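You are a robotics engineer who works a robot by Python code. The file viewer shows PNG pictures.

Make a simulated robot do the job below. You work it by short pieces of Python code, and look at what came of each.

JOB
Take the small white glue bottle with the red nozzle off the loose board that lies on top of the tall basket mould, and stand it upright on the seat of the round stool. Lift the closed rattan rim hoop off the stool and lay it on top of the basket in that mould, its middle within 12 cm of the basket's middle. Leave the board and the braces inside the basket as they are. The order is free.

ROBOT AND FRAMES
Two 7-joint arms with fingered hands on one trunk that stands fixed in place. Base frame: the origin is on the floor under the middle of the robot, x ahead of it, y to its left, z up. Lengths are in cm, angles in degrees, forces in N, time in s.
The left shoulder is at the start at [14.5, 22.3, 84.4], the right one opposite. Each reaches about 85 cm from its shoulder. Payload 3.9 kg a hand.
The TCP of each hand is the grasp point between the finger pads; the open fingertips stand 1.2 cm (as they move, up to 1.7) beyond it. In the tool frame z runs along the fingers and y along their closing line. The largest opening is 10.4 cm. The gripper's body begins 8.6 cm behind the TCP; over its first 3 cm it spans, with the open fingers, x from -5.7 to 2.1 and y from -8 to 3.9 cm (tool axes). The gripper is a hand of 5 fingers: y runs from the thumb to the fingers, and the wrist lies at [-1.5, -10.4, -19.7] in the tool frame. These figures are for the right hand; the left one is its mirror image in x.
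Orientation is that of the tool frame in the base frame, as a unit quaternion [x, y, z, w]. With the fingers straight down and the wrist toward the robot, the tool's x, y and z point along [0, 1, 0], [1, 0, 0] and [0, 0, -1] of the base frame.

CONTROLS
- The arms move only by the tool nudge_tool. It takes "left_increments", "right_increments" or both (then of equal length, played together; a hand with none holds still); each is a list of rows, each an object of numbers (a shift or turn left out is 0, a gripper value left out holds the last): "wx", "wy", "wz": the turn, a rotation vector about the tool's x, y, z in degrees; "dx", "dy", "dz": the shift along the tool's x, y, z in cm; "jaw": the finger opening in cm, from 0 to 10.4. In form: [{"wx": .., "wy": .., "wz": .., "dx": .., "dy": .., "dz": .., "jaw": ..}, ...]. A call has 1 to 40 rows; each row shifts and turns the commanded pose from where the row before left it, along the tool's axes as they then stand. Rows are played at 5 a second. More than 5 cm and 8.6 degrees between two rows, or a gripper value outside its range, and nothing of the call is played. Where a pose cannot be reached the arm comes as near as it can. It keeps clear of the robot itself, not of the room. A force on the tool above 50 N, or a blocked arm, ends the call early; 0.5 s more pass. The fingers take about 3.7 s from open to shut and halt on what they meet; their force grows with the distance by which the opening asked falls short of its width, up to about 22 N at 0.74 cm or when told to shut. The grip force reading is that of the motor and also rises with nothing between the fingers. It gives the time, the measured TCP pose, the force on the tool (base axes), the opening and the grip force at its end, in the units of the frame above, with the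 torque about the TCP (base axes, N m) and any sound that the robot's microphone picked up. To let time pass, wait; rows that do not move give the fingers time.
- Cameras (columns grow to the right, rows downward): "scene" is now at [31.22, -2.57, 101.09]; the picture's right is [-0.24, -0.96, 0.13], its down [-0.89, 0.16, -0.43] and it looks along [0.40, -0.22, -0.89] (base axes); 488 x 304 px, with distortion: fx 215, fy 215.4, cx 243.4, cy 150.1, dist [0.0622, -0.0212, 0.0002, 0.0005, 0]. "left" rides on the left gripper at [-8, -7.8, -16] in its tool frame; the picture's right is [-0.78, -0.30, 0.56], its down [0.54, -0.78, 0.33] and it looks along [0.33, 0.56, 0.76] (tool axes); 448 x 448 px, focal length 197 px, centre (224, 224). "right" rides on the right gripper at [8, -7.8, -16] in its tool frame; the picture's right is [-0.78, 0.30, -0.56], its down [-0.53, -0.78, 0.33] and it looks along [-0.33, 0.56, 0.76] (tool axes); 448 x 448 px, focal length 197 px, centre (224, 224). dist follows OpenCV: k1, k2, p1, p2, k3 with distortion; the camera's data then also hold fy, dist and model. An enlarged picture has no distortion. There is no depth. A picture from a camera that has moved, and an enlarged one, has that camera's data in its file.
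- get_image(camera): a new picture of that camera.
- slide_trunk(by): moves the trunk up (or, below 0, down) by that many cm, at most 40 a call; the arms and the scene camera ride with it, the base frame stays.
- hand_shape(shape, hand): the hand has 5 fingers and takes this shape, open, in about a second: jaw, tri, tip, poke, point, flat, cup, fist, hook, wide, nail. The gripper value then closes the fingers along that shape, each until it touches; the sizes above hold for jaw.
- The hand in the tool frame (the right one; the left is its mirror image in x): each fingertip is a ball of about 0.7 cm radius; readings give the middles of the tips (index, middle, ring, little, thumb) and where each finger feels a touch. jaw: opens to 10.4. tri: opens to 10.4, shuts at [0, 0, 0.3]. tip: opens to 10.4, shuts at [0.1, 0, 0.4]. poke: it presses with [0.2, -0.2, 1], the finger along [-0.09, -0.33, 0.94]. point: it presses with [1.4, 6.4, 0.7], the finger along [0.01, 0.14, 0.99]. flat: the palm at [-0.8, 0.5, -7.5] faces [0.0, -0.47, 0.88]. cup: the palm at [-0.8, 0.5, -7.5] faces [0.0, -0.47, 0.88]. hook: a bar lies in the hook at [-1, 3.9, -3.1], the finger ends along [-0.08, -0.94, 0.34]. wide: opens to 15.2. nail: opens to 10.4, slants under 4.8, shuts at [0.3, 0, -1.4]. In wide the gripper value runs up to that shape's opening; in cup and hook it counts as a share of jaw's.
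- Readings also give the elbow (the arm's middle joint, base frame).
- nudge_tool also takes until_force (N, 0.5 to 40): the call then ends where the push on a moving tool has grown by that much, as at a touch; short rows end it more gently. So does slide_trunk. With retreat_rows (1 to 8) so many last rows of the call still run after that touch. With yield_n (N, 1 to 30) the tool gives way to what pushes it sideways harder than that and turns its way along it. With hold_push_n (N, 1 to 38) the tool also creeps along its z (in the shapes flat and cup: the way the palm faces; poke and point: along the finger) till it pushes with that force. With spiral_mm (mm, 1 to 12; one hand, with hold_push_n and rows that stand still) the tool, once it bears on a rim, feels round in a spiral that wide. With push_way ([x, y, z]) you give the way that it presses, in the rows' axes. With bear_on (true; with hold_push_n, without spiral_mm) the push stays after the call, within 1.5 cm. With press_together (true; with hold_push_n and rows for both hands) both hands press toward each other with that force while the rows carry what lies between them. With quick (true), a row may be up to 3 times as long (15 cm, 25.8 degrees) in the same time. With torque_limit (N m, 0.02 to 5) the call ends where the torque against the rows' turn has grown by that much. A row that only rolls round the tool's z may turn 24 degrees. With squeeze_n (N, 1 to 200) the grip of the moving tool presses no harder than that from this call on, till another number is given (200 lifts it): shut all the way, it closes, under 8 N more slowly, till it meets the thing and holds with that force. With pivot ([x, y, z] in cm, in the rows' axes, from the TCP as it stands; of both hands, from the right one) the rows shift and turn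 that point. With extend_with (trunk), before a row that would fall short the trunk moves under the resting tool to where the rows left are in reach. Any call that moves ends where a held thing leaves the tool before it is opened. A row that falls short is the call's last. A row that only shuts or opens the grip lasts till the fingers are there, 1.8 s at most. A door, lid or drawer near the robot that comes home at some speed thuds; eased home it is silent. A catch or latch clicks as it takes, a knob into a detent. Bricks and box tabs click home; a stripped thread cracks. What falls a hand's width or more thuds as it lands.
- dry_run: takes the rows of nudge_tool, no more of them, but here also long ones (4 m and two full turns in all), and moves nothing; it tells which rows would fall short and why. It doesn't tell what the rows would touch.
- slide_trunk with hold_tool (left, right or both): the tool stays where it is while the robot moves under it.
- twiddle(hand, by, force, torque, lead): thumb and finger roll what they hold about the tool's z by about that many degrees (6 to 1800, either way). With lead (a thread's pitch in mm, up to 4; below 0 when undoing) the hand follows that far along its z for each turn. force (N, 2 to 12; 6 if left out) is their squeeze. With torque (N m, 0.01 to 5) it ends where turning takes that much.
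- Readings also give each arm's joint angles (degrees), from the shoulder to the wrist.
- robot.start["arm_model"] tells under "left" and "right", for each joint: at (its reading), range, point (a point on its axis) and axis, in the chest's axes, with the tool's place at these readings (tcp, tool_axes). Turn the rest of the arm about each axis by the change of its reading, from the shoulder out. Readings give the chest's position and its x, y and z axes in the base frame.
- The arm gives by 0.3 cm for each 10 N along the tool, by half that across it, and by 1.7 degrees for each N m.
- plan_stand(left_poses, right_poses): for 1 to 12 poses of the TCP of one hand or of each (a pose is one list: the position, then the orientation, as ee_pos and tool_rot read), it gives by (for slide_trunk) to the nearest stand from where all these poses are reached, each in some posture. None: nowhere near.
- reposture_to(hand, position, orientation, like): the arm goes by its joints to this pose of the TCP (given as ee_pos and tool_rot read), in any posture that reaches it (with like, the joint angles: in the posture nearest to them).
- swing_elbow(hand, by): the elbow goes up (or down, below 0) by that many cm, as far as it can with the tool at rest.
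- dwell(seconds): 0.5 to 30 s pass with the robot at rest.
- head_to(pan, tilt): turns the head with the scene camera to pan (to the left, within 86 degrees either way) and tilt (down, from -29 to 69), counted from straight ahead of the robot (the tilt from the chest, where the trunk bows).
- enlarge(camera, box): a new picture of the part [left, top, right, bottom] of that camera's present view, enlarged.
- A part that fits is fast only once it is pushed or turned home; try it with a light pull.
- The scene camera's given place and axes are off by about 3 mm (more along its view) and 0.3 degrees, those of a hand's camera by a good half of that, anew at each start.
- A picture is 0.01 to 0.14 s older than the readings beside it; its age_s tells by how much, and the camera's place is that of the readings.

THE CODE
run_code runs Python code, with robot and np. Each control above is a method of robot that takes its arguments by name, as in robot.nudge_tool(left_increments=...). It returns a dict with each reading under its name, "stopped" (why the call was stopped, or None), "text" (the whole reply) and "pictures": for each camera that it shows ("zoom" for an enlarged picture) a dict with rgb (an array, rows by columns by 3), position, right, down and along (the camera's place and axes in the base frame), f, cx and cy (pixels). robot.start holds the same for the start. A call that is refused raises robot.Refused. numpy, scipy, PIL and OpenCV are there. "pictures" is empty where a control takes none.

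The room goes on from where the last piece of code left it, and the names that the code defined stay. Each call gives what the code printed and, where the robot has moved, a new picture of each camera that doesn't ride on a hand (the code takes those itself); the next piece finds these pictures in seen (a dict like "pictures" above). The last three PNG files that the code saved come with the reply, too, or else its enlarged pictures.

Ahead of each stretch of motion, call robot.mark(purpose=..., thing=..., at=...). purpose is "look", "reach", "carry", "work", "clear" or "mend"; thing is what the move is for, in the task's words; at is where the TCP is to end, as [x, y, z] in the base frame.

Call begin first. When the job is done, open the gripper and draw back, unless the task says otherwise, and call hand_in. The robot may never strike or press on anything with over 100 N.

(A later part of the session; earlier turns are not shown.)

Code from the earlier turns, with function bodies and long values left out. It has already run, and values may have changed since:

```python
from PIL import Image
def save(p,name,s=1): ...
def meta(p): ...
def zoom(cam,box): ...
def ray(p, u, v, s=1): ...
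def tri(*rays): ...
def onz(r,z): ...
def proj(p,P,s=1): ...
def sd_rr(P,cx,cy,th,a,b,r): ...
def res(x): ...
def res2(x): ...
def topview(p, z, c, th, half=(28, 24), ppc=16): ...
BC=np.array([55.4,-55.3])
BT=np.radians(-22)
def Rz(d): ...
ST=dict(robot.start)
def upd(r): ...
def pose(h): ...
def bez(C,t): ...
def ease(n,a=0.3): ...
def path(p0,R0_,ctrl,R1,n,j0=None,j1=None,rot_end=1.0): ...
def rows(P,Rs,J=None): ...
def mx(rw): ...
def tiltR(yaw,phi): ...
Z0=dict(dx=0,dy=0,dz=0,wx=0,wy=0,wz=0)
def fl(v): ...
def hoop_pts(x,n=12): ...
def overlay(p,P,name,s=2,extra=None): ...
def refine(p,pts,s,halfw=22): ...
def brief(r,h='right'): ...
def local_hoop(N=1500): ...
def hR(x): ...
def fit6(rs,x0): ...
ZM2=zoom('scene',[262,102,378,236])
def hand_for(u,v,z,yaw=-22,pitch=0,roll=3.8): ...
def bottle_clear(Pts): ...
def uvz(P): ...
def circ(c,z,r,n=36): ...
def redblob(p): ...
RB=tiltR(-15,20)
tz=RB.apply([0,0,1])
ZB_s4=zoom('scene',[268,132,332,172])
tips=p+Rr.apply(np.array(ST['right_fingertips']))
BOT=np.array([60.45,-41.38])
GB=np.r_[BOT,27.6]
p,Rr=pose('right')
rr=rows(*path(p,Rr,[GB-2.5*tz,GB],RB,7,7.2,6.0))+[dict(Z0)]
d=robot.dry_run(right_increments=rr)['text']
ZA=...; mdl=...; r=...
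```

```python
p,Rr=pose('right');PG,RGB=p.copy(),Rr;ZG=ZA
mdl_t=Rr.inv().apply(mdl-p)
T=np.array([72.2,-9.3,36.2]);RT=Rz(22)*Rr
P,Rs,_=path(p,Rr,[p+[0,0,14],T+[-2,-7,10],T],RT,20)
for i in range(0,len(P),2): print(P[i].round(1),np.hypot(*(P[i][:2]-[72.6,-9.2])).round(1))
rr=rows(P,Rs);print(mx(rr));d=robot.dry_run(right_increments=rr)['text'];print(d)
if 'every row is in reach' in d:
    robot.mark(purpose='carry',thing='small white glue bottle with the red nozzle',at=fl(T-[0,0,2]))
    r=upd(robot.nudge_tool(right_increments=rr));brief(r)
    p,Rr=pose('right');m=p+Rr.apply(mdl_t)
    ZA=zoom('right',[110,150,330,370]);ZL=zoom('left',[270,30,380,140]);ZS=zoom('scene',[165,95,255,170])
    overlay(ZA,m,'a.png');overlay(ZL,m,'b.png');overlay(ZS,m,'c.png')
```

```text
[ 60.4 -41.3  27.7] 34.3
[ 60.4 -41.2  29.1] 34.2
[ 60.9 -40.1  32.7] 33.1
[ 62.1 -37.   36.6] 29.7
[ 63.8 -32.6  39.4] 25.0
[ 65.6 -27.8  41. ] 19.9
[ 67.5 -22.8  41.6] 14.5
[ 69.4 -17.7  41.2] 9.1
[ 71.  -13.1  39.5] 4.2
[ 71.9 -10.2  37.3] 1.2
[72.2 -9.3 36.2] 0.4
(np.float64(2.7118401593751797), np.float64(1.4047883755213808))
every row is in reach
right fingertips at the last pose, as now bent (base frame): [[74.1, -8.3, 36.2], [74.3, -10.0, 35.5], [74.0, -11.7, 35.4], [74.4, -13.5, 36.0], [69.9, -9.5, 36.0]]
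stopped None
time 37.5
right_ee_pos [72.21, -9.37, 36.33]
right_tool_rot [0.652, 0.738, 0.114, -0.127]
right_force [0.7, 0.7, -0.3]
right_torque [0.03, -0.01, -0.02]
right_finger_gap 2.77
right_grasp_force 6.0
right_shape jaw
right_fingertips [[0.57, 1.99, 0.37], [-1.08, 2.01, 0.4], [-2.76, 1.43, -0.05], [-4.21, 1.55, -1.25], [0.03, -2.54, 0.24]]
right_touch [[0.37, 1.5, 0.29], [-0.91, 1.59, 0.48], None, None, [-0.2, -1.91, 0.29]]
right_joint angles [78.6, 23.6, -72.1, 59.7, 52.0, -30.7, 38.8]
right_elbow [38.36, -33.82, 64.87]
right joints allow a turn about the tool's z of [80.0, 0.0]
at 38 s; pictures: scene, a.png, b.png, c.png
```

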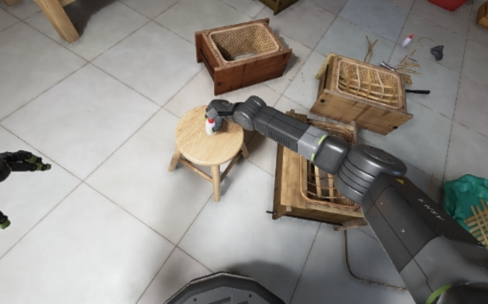

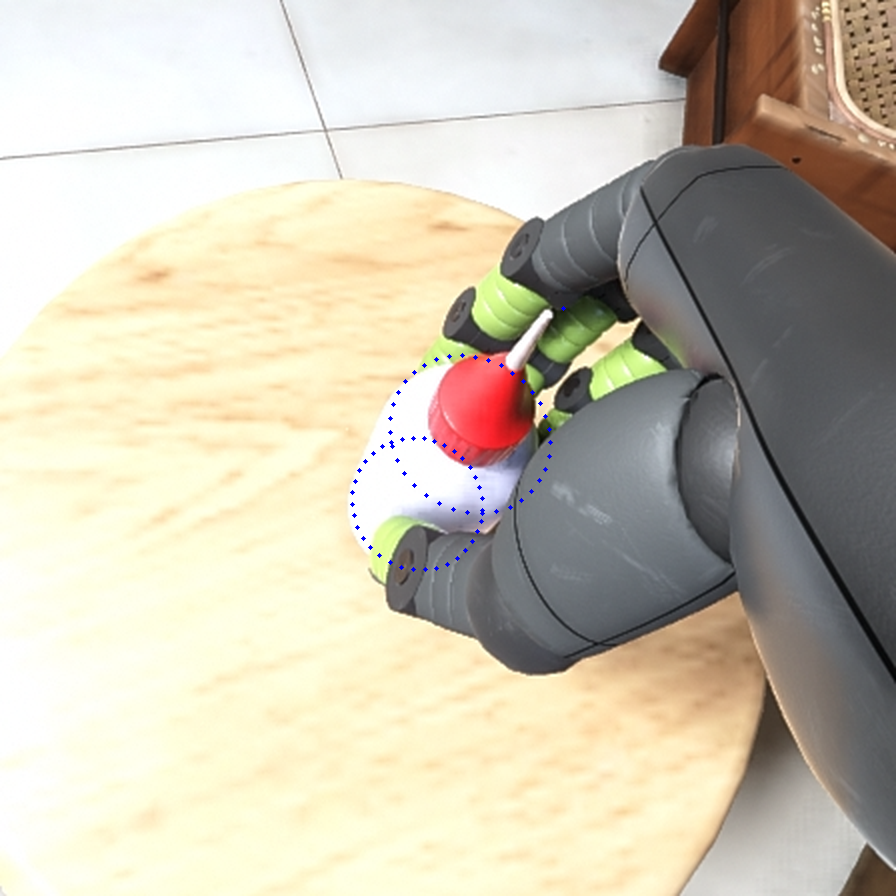

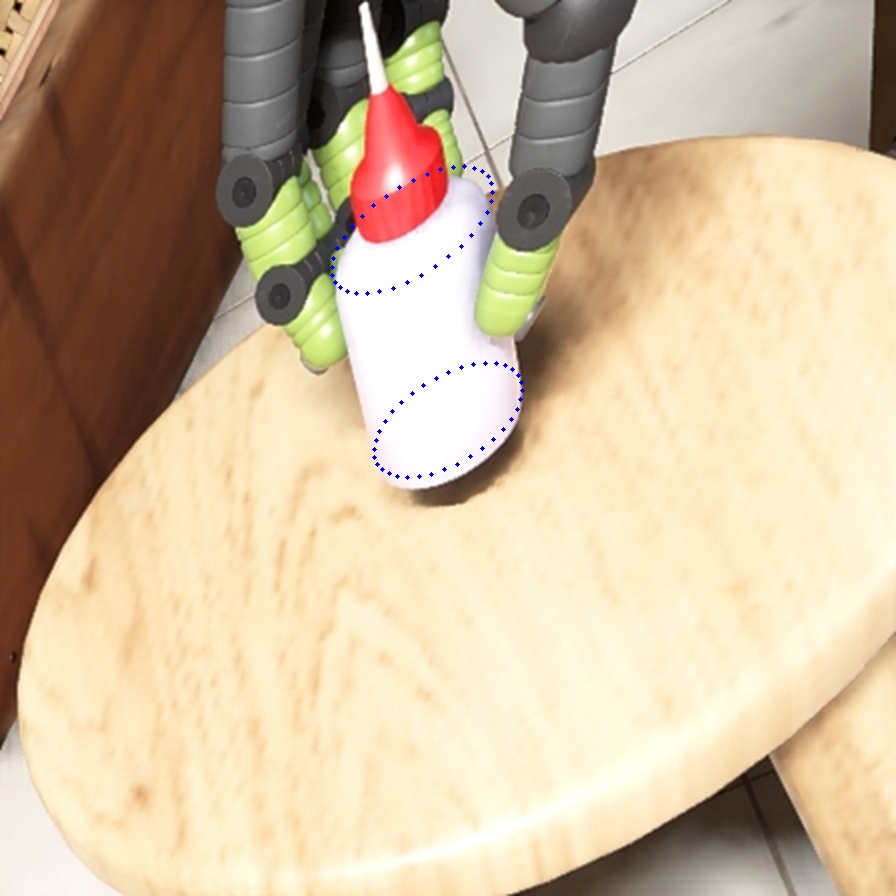

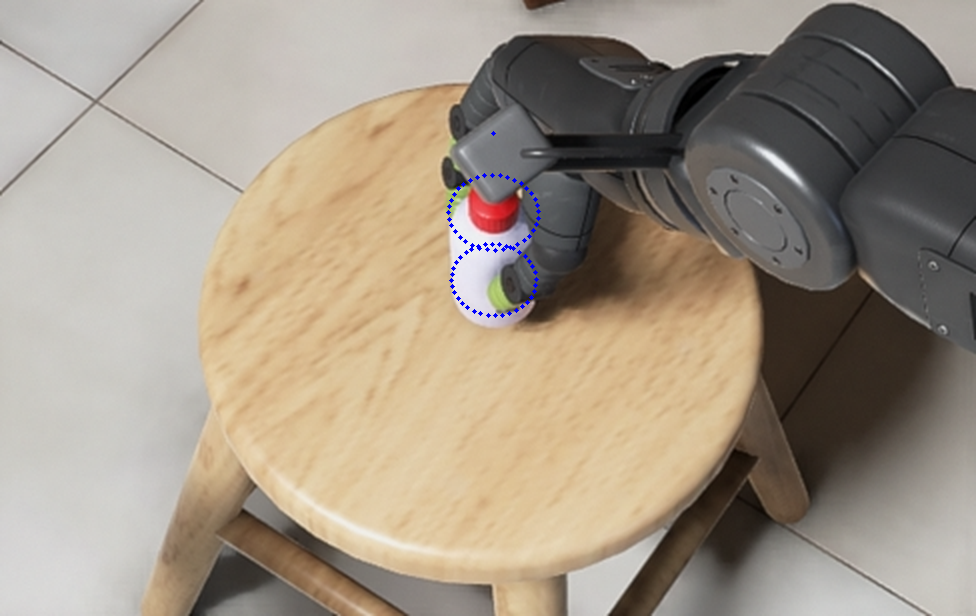

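```python
p,Rr=pose('right')
steps=[0.4,0.5,0.4,0.3,0.2,0.15,0.15,0.15,0.15,0.15]
P=np.array([p-[0,0,s] for s in np.r_[0,np.cumsum(steps)]])
rr=rows(P,[Rr]*len(P))
robot.mark(purpose='carry',thing='small white glue bottle with the red nozzle',at=fl([p[0],p[1],34.2]))
r=upd(robot.nudge_tool(right_increments=rr,until_force=2.5));brief(r)
ZL=zoom('left',[270,30,380,140]);save(ZL,'b.png',2)
ZA=zoom('right',[110,150,330,370]);save(ZA,'a.png',2)
```

```text
stopped stopped in row 10 (right hand): the force on the tool changed by as much as was asked; the commanded pose now lies on the row's line, as far along as the tool got
time 40.0
right_ee_pos [72.32, -9.3, 34.12]
right_tool_rot [0.652, 0.738, 0.114, -0.127]
right_force [0.8, -0.2, 0.2]
right_torque [0.02, -0.01, -0.01]
right_finger_gap 2.76
right_grasp_force 7.3
right_shape jaw
right_fingertips [[0.57, 1.99, 0.37], [-1.08, 2.01, 0.4], [-2.76, 1.43, -0.05], [-4.21, 1.55, -1.25], [-0.06, -2.42, 0.33]]
right_touch [[0.32, 1.5, 0.3], [-0.88, 1.42, 0.44], None, None, [-0.08, -1.9, 0.36]]
right_joint angles [77.6, 21.4, -72.3, 54.6, 54.2, -27.6, 35.1]
right_elbow [38.24, -32.66, 64.18]
right joints allow a turn about the tool's z of [80.0, 0.0]
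at 40 s; pictures: scene, b.png, a.png
```

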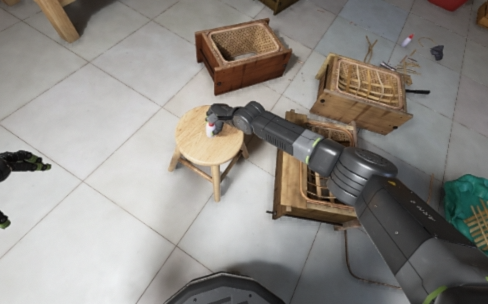

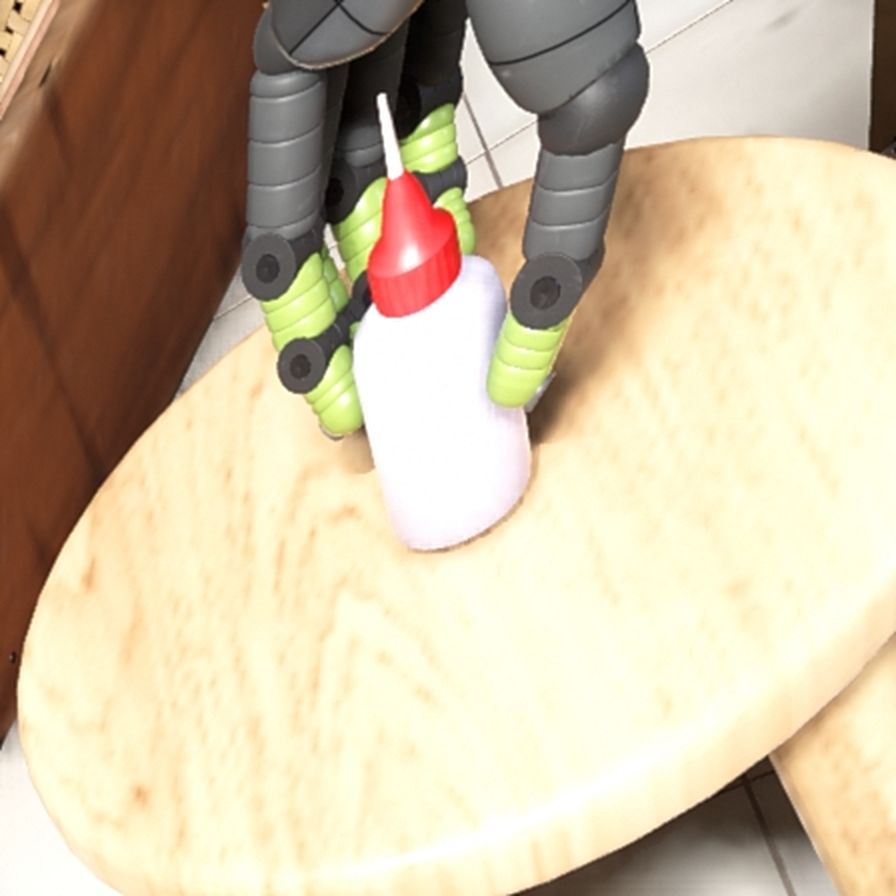

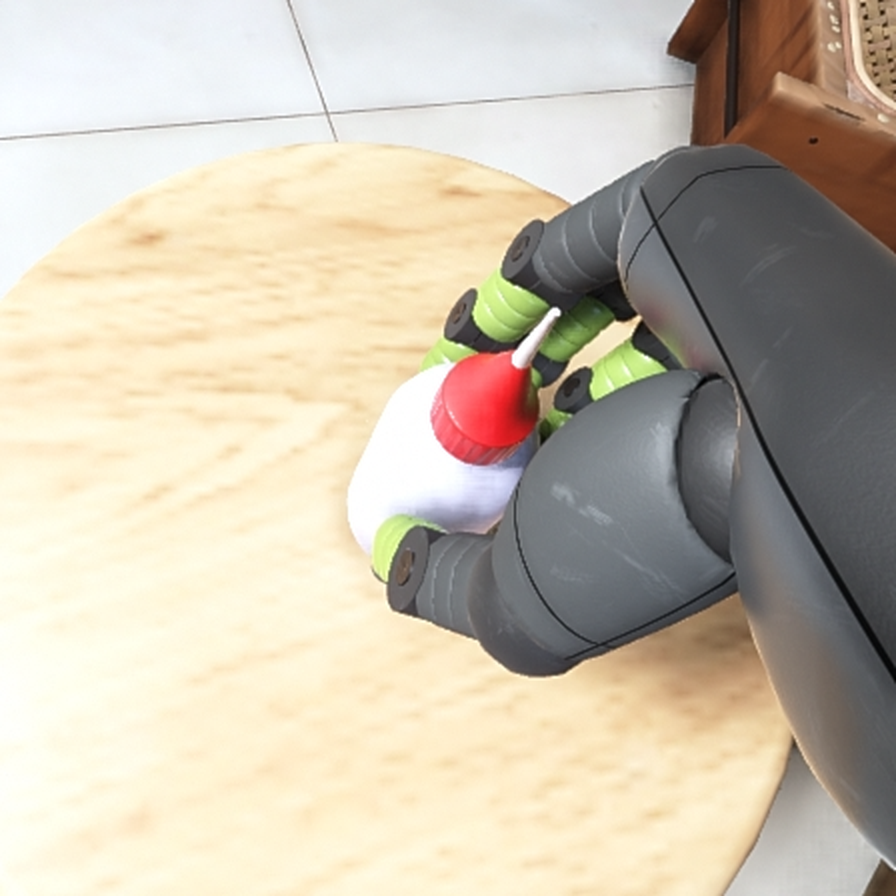

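```python
p,Rr=pose('right');tz=Rr.apply([0,0,1]);tx=Rz(7).apply([0,1,0])
T=np.array([42,-40,54.]);RT=tiltR(0,10)
P,Rs,J=path(p,Rr,[p-9*tz-4*tx,p-18*tz-6*tx,T],RT,18,6.8,10.4)
for i in range(7): print(i,(Rs[i].inv().apply(p+[0,0,7]-P[i])).round(1),(Rs[i].inv().apply(p+[0,0,1.5]-P[i])).round(1))
rr=[dict(Z0,jaw=6.8)]+rows(P,Rs,J);print(mx(rr));d=robot.dry_run(right_increments=rr)['text'];print(d)
if 'every row is in reach' in d:
    robot.mark(purpose='clear',thing='small white glue bottle with the red nozzle',at=fl(T))
    r=upd(robot.nudge_tool(right_increments=rr));brief(r)
    ZL=zoom('left',[260,20,410,170]);save(ZL,'b.png',2)
    ZM6=zoom('scene',[262,102,378,236])
    Image.fromarray(np.hstack([topview(z,22.2,BC,BT,half=(25,21),ppc=15) for z in (ZM2,ZM6)])).save('a.png')
    R9=robot.get_image(camera='right')['pictures']['right'];save(R9,'c.png',2)
```

```text
0 [ 2.4  0.  -6.6] [ 0.5  0.  -1.4]
1 [ 2.5  0.  -6.1] [ 0.7  0.  -0.9]
2 [ 3.   0.  -4.6] [1.2 0.  0.6]
3 [ 3.8  0.1 -2.4] [2.  0.1 2.8]
4 [4.9 0.4 0.5] [3.2 0.4 5.7]
5 [6.3 1.2 3.6] [4.6 1.2 8.9]
6 [7.9 2.8 6.5] [ 6.3  2.8 11.7]
(np.float64(3.68777654691821), np.float64(0.8488491503205974))
every row is in reach
right fingertips at the last pose, as now bent (base frame): [[44.0, -39.4, 53.7], [44.0, -41.1, 53.4], [43.4, -42.8, 53.5], [43.6, -44.5, 54.4], [39.6, -40.1, 53.6]]
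stopped None
time 45.4
right_ee_pos [41.89, -39.98, 54.02]
right_tool_rot [0.704, 0.704, 0.064, -0.063]
right_force [0.4, 0.2, -0.4]
right_torque [0.02, -0.01, -0.02]
right_finger_gap 9.57
right_grasp_force 0.1
right_shape jaw
right_fingertips [[0.63, 5.8, 0.24], [-1.09, 5.91, 0.47], [-2.8, 5.98, 0.05], [-4.26, 5.59, -1.93], [0.06, -6.02, -0.01]]
right_joint angles [68.3, 110.0, -77.0, 130.1, 50.3, -17.1, 53.7]
right_elbow [9.02, -53.77, 92.01]
right joints allow a turn about the tool's z of [130.0, -10.0]
at 47 s; pictures: scene, b.png, a.png, c.png
```

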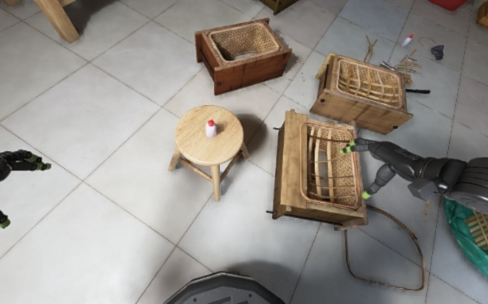

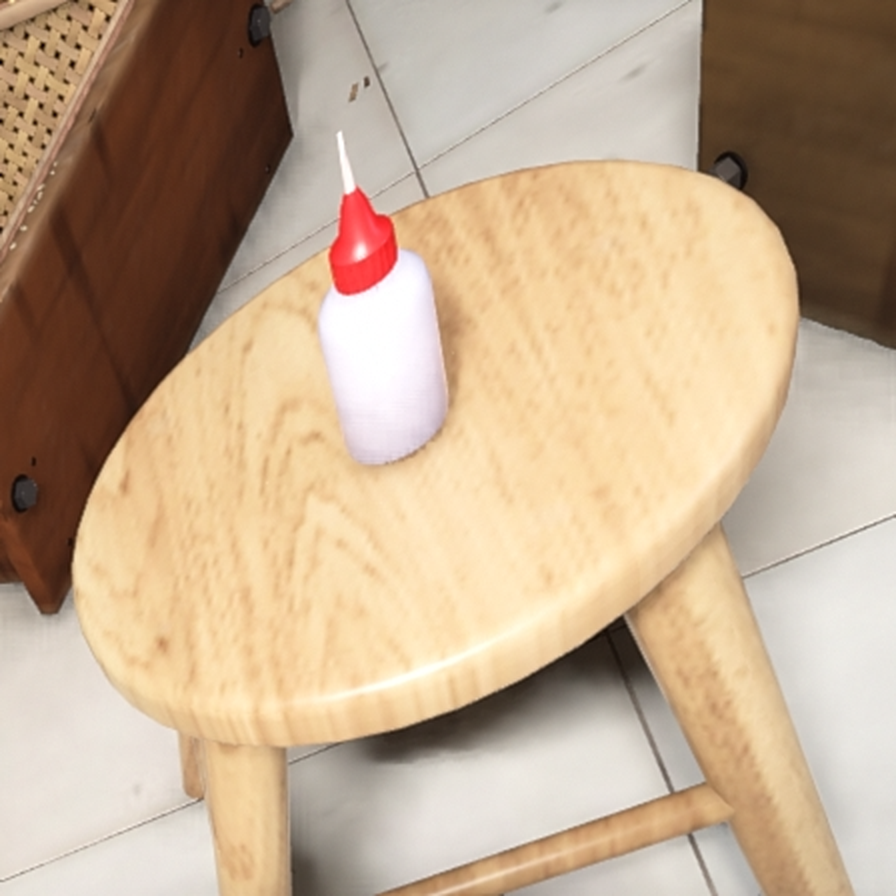

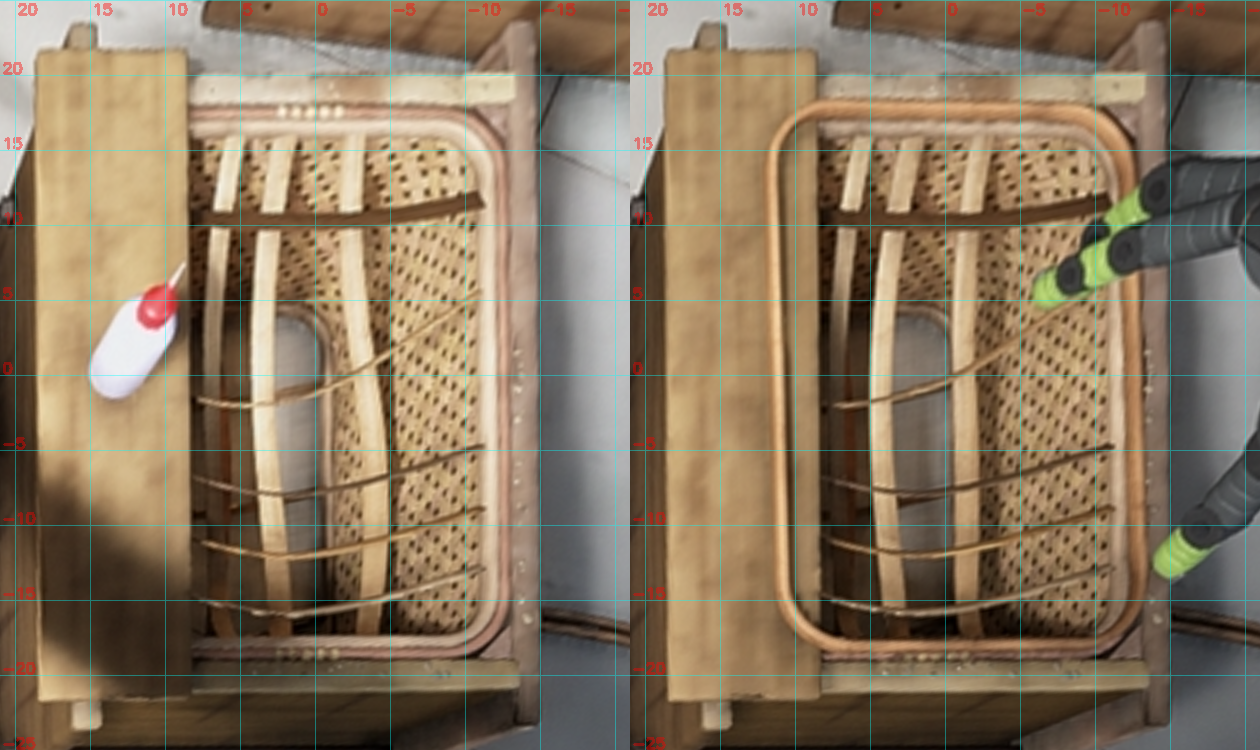

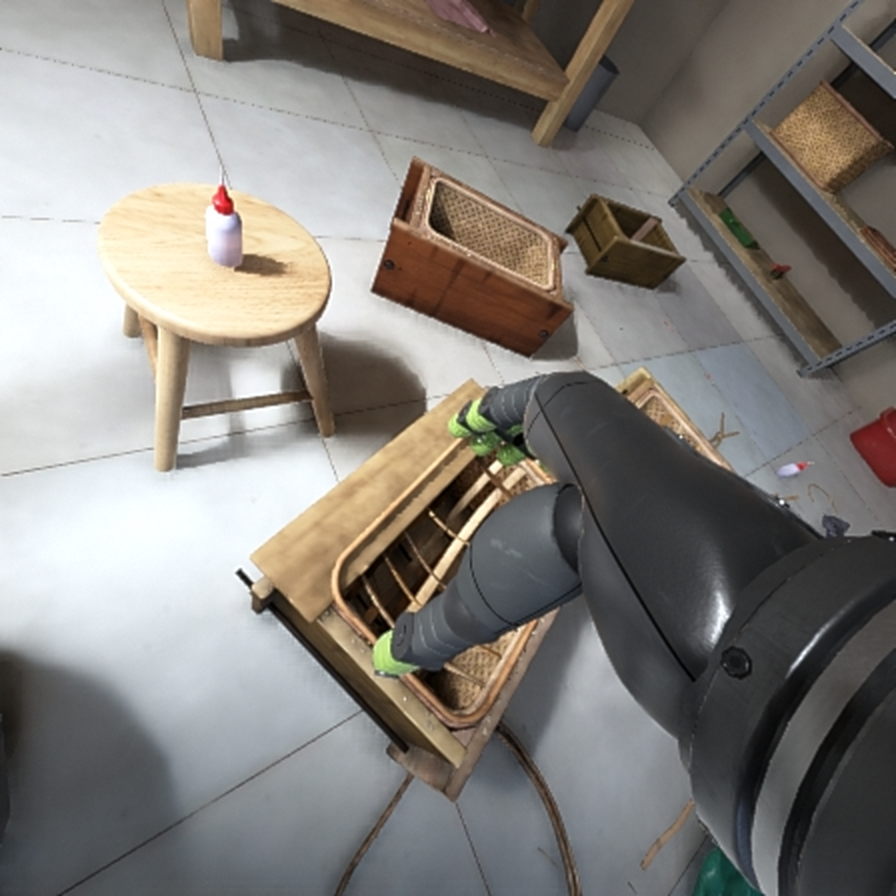

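Request:
hand_in()

```text
Handed in.
```

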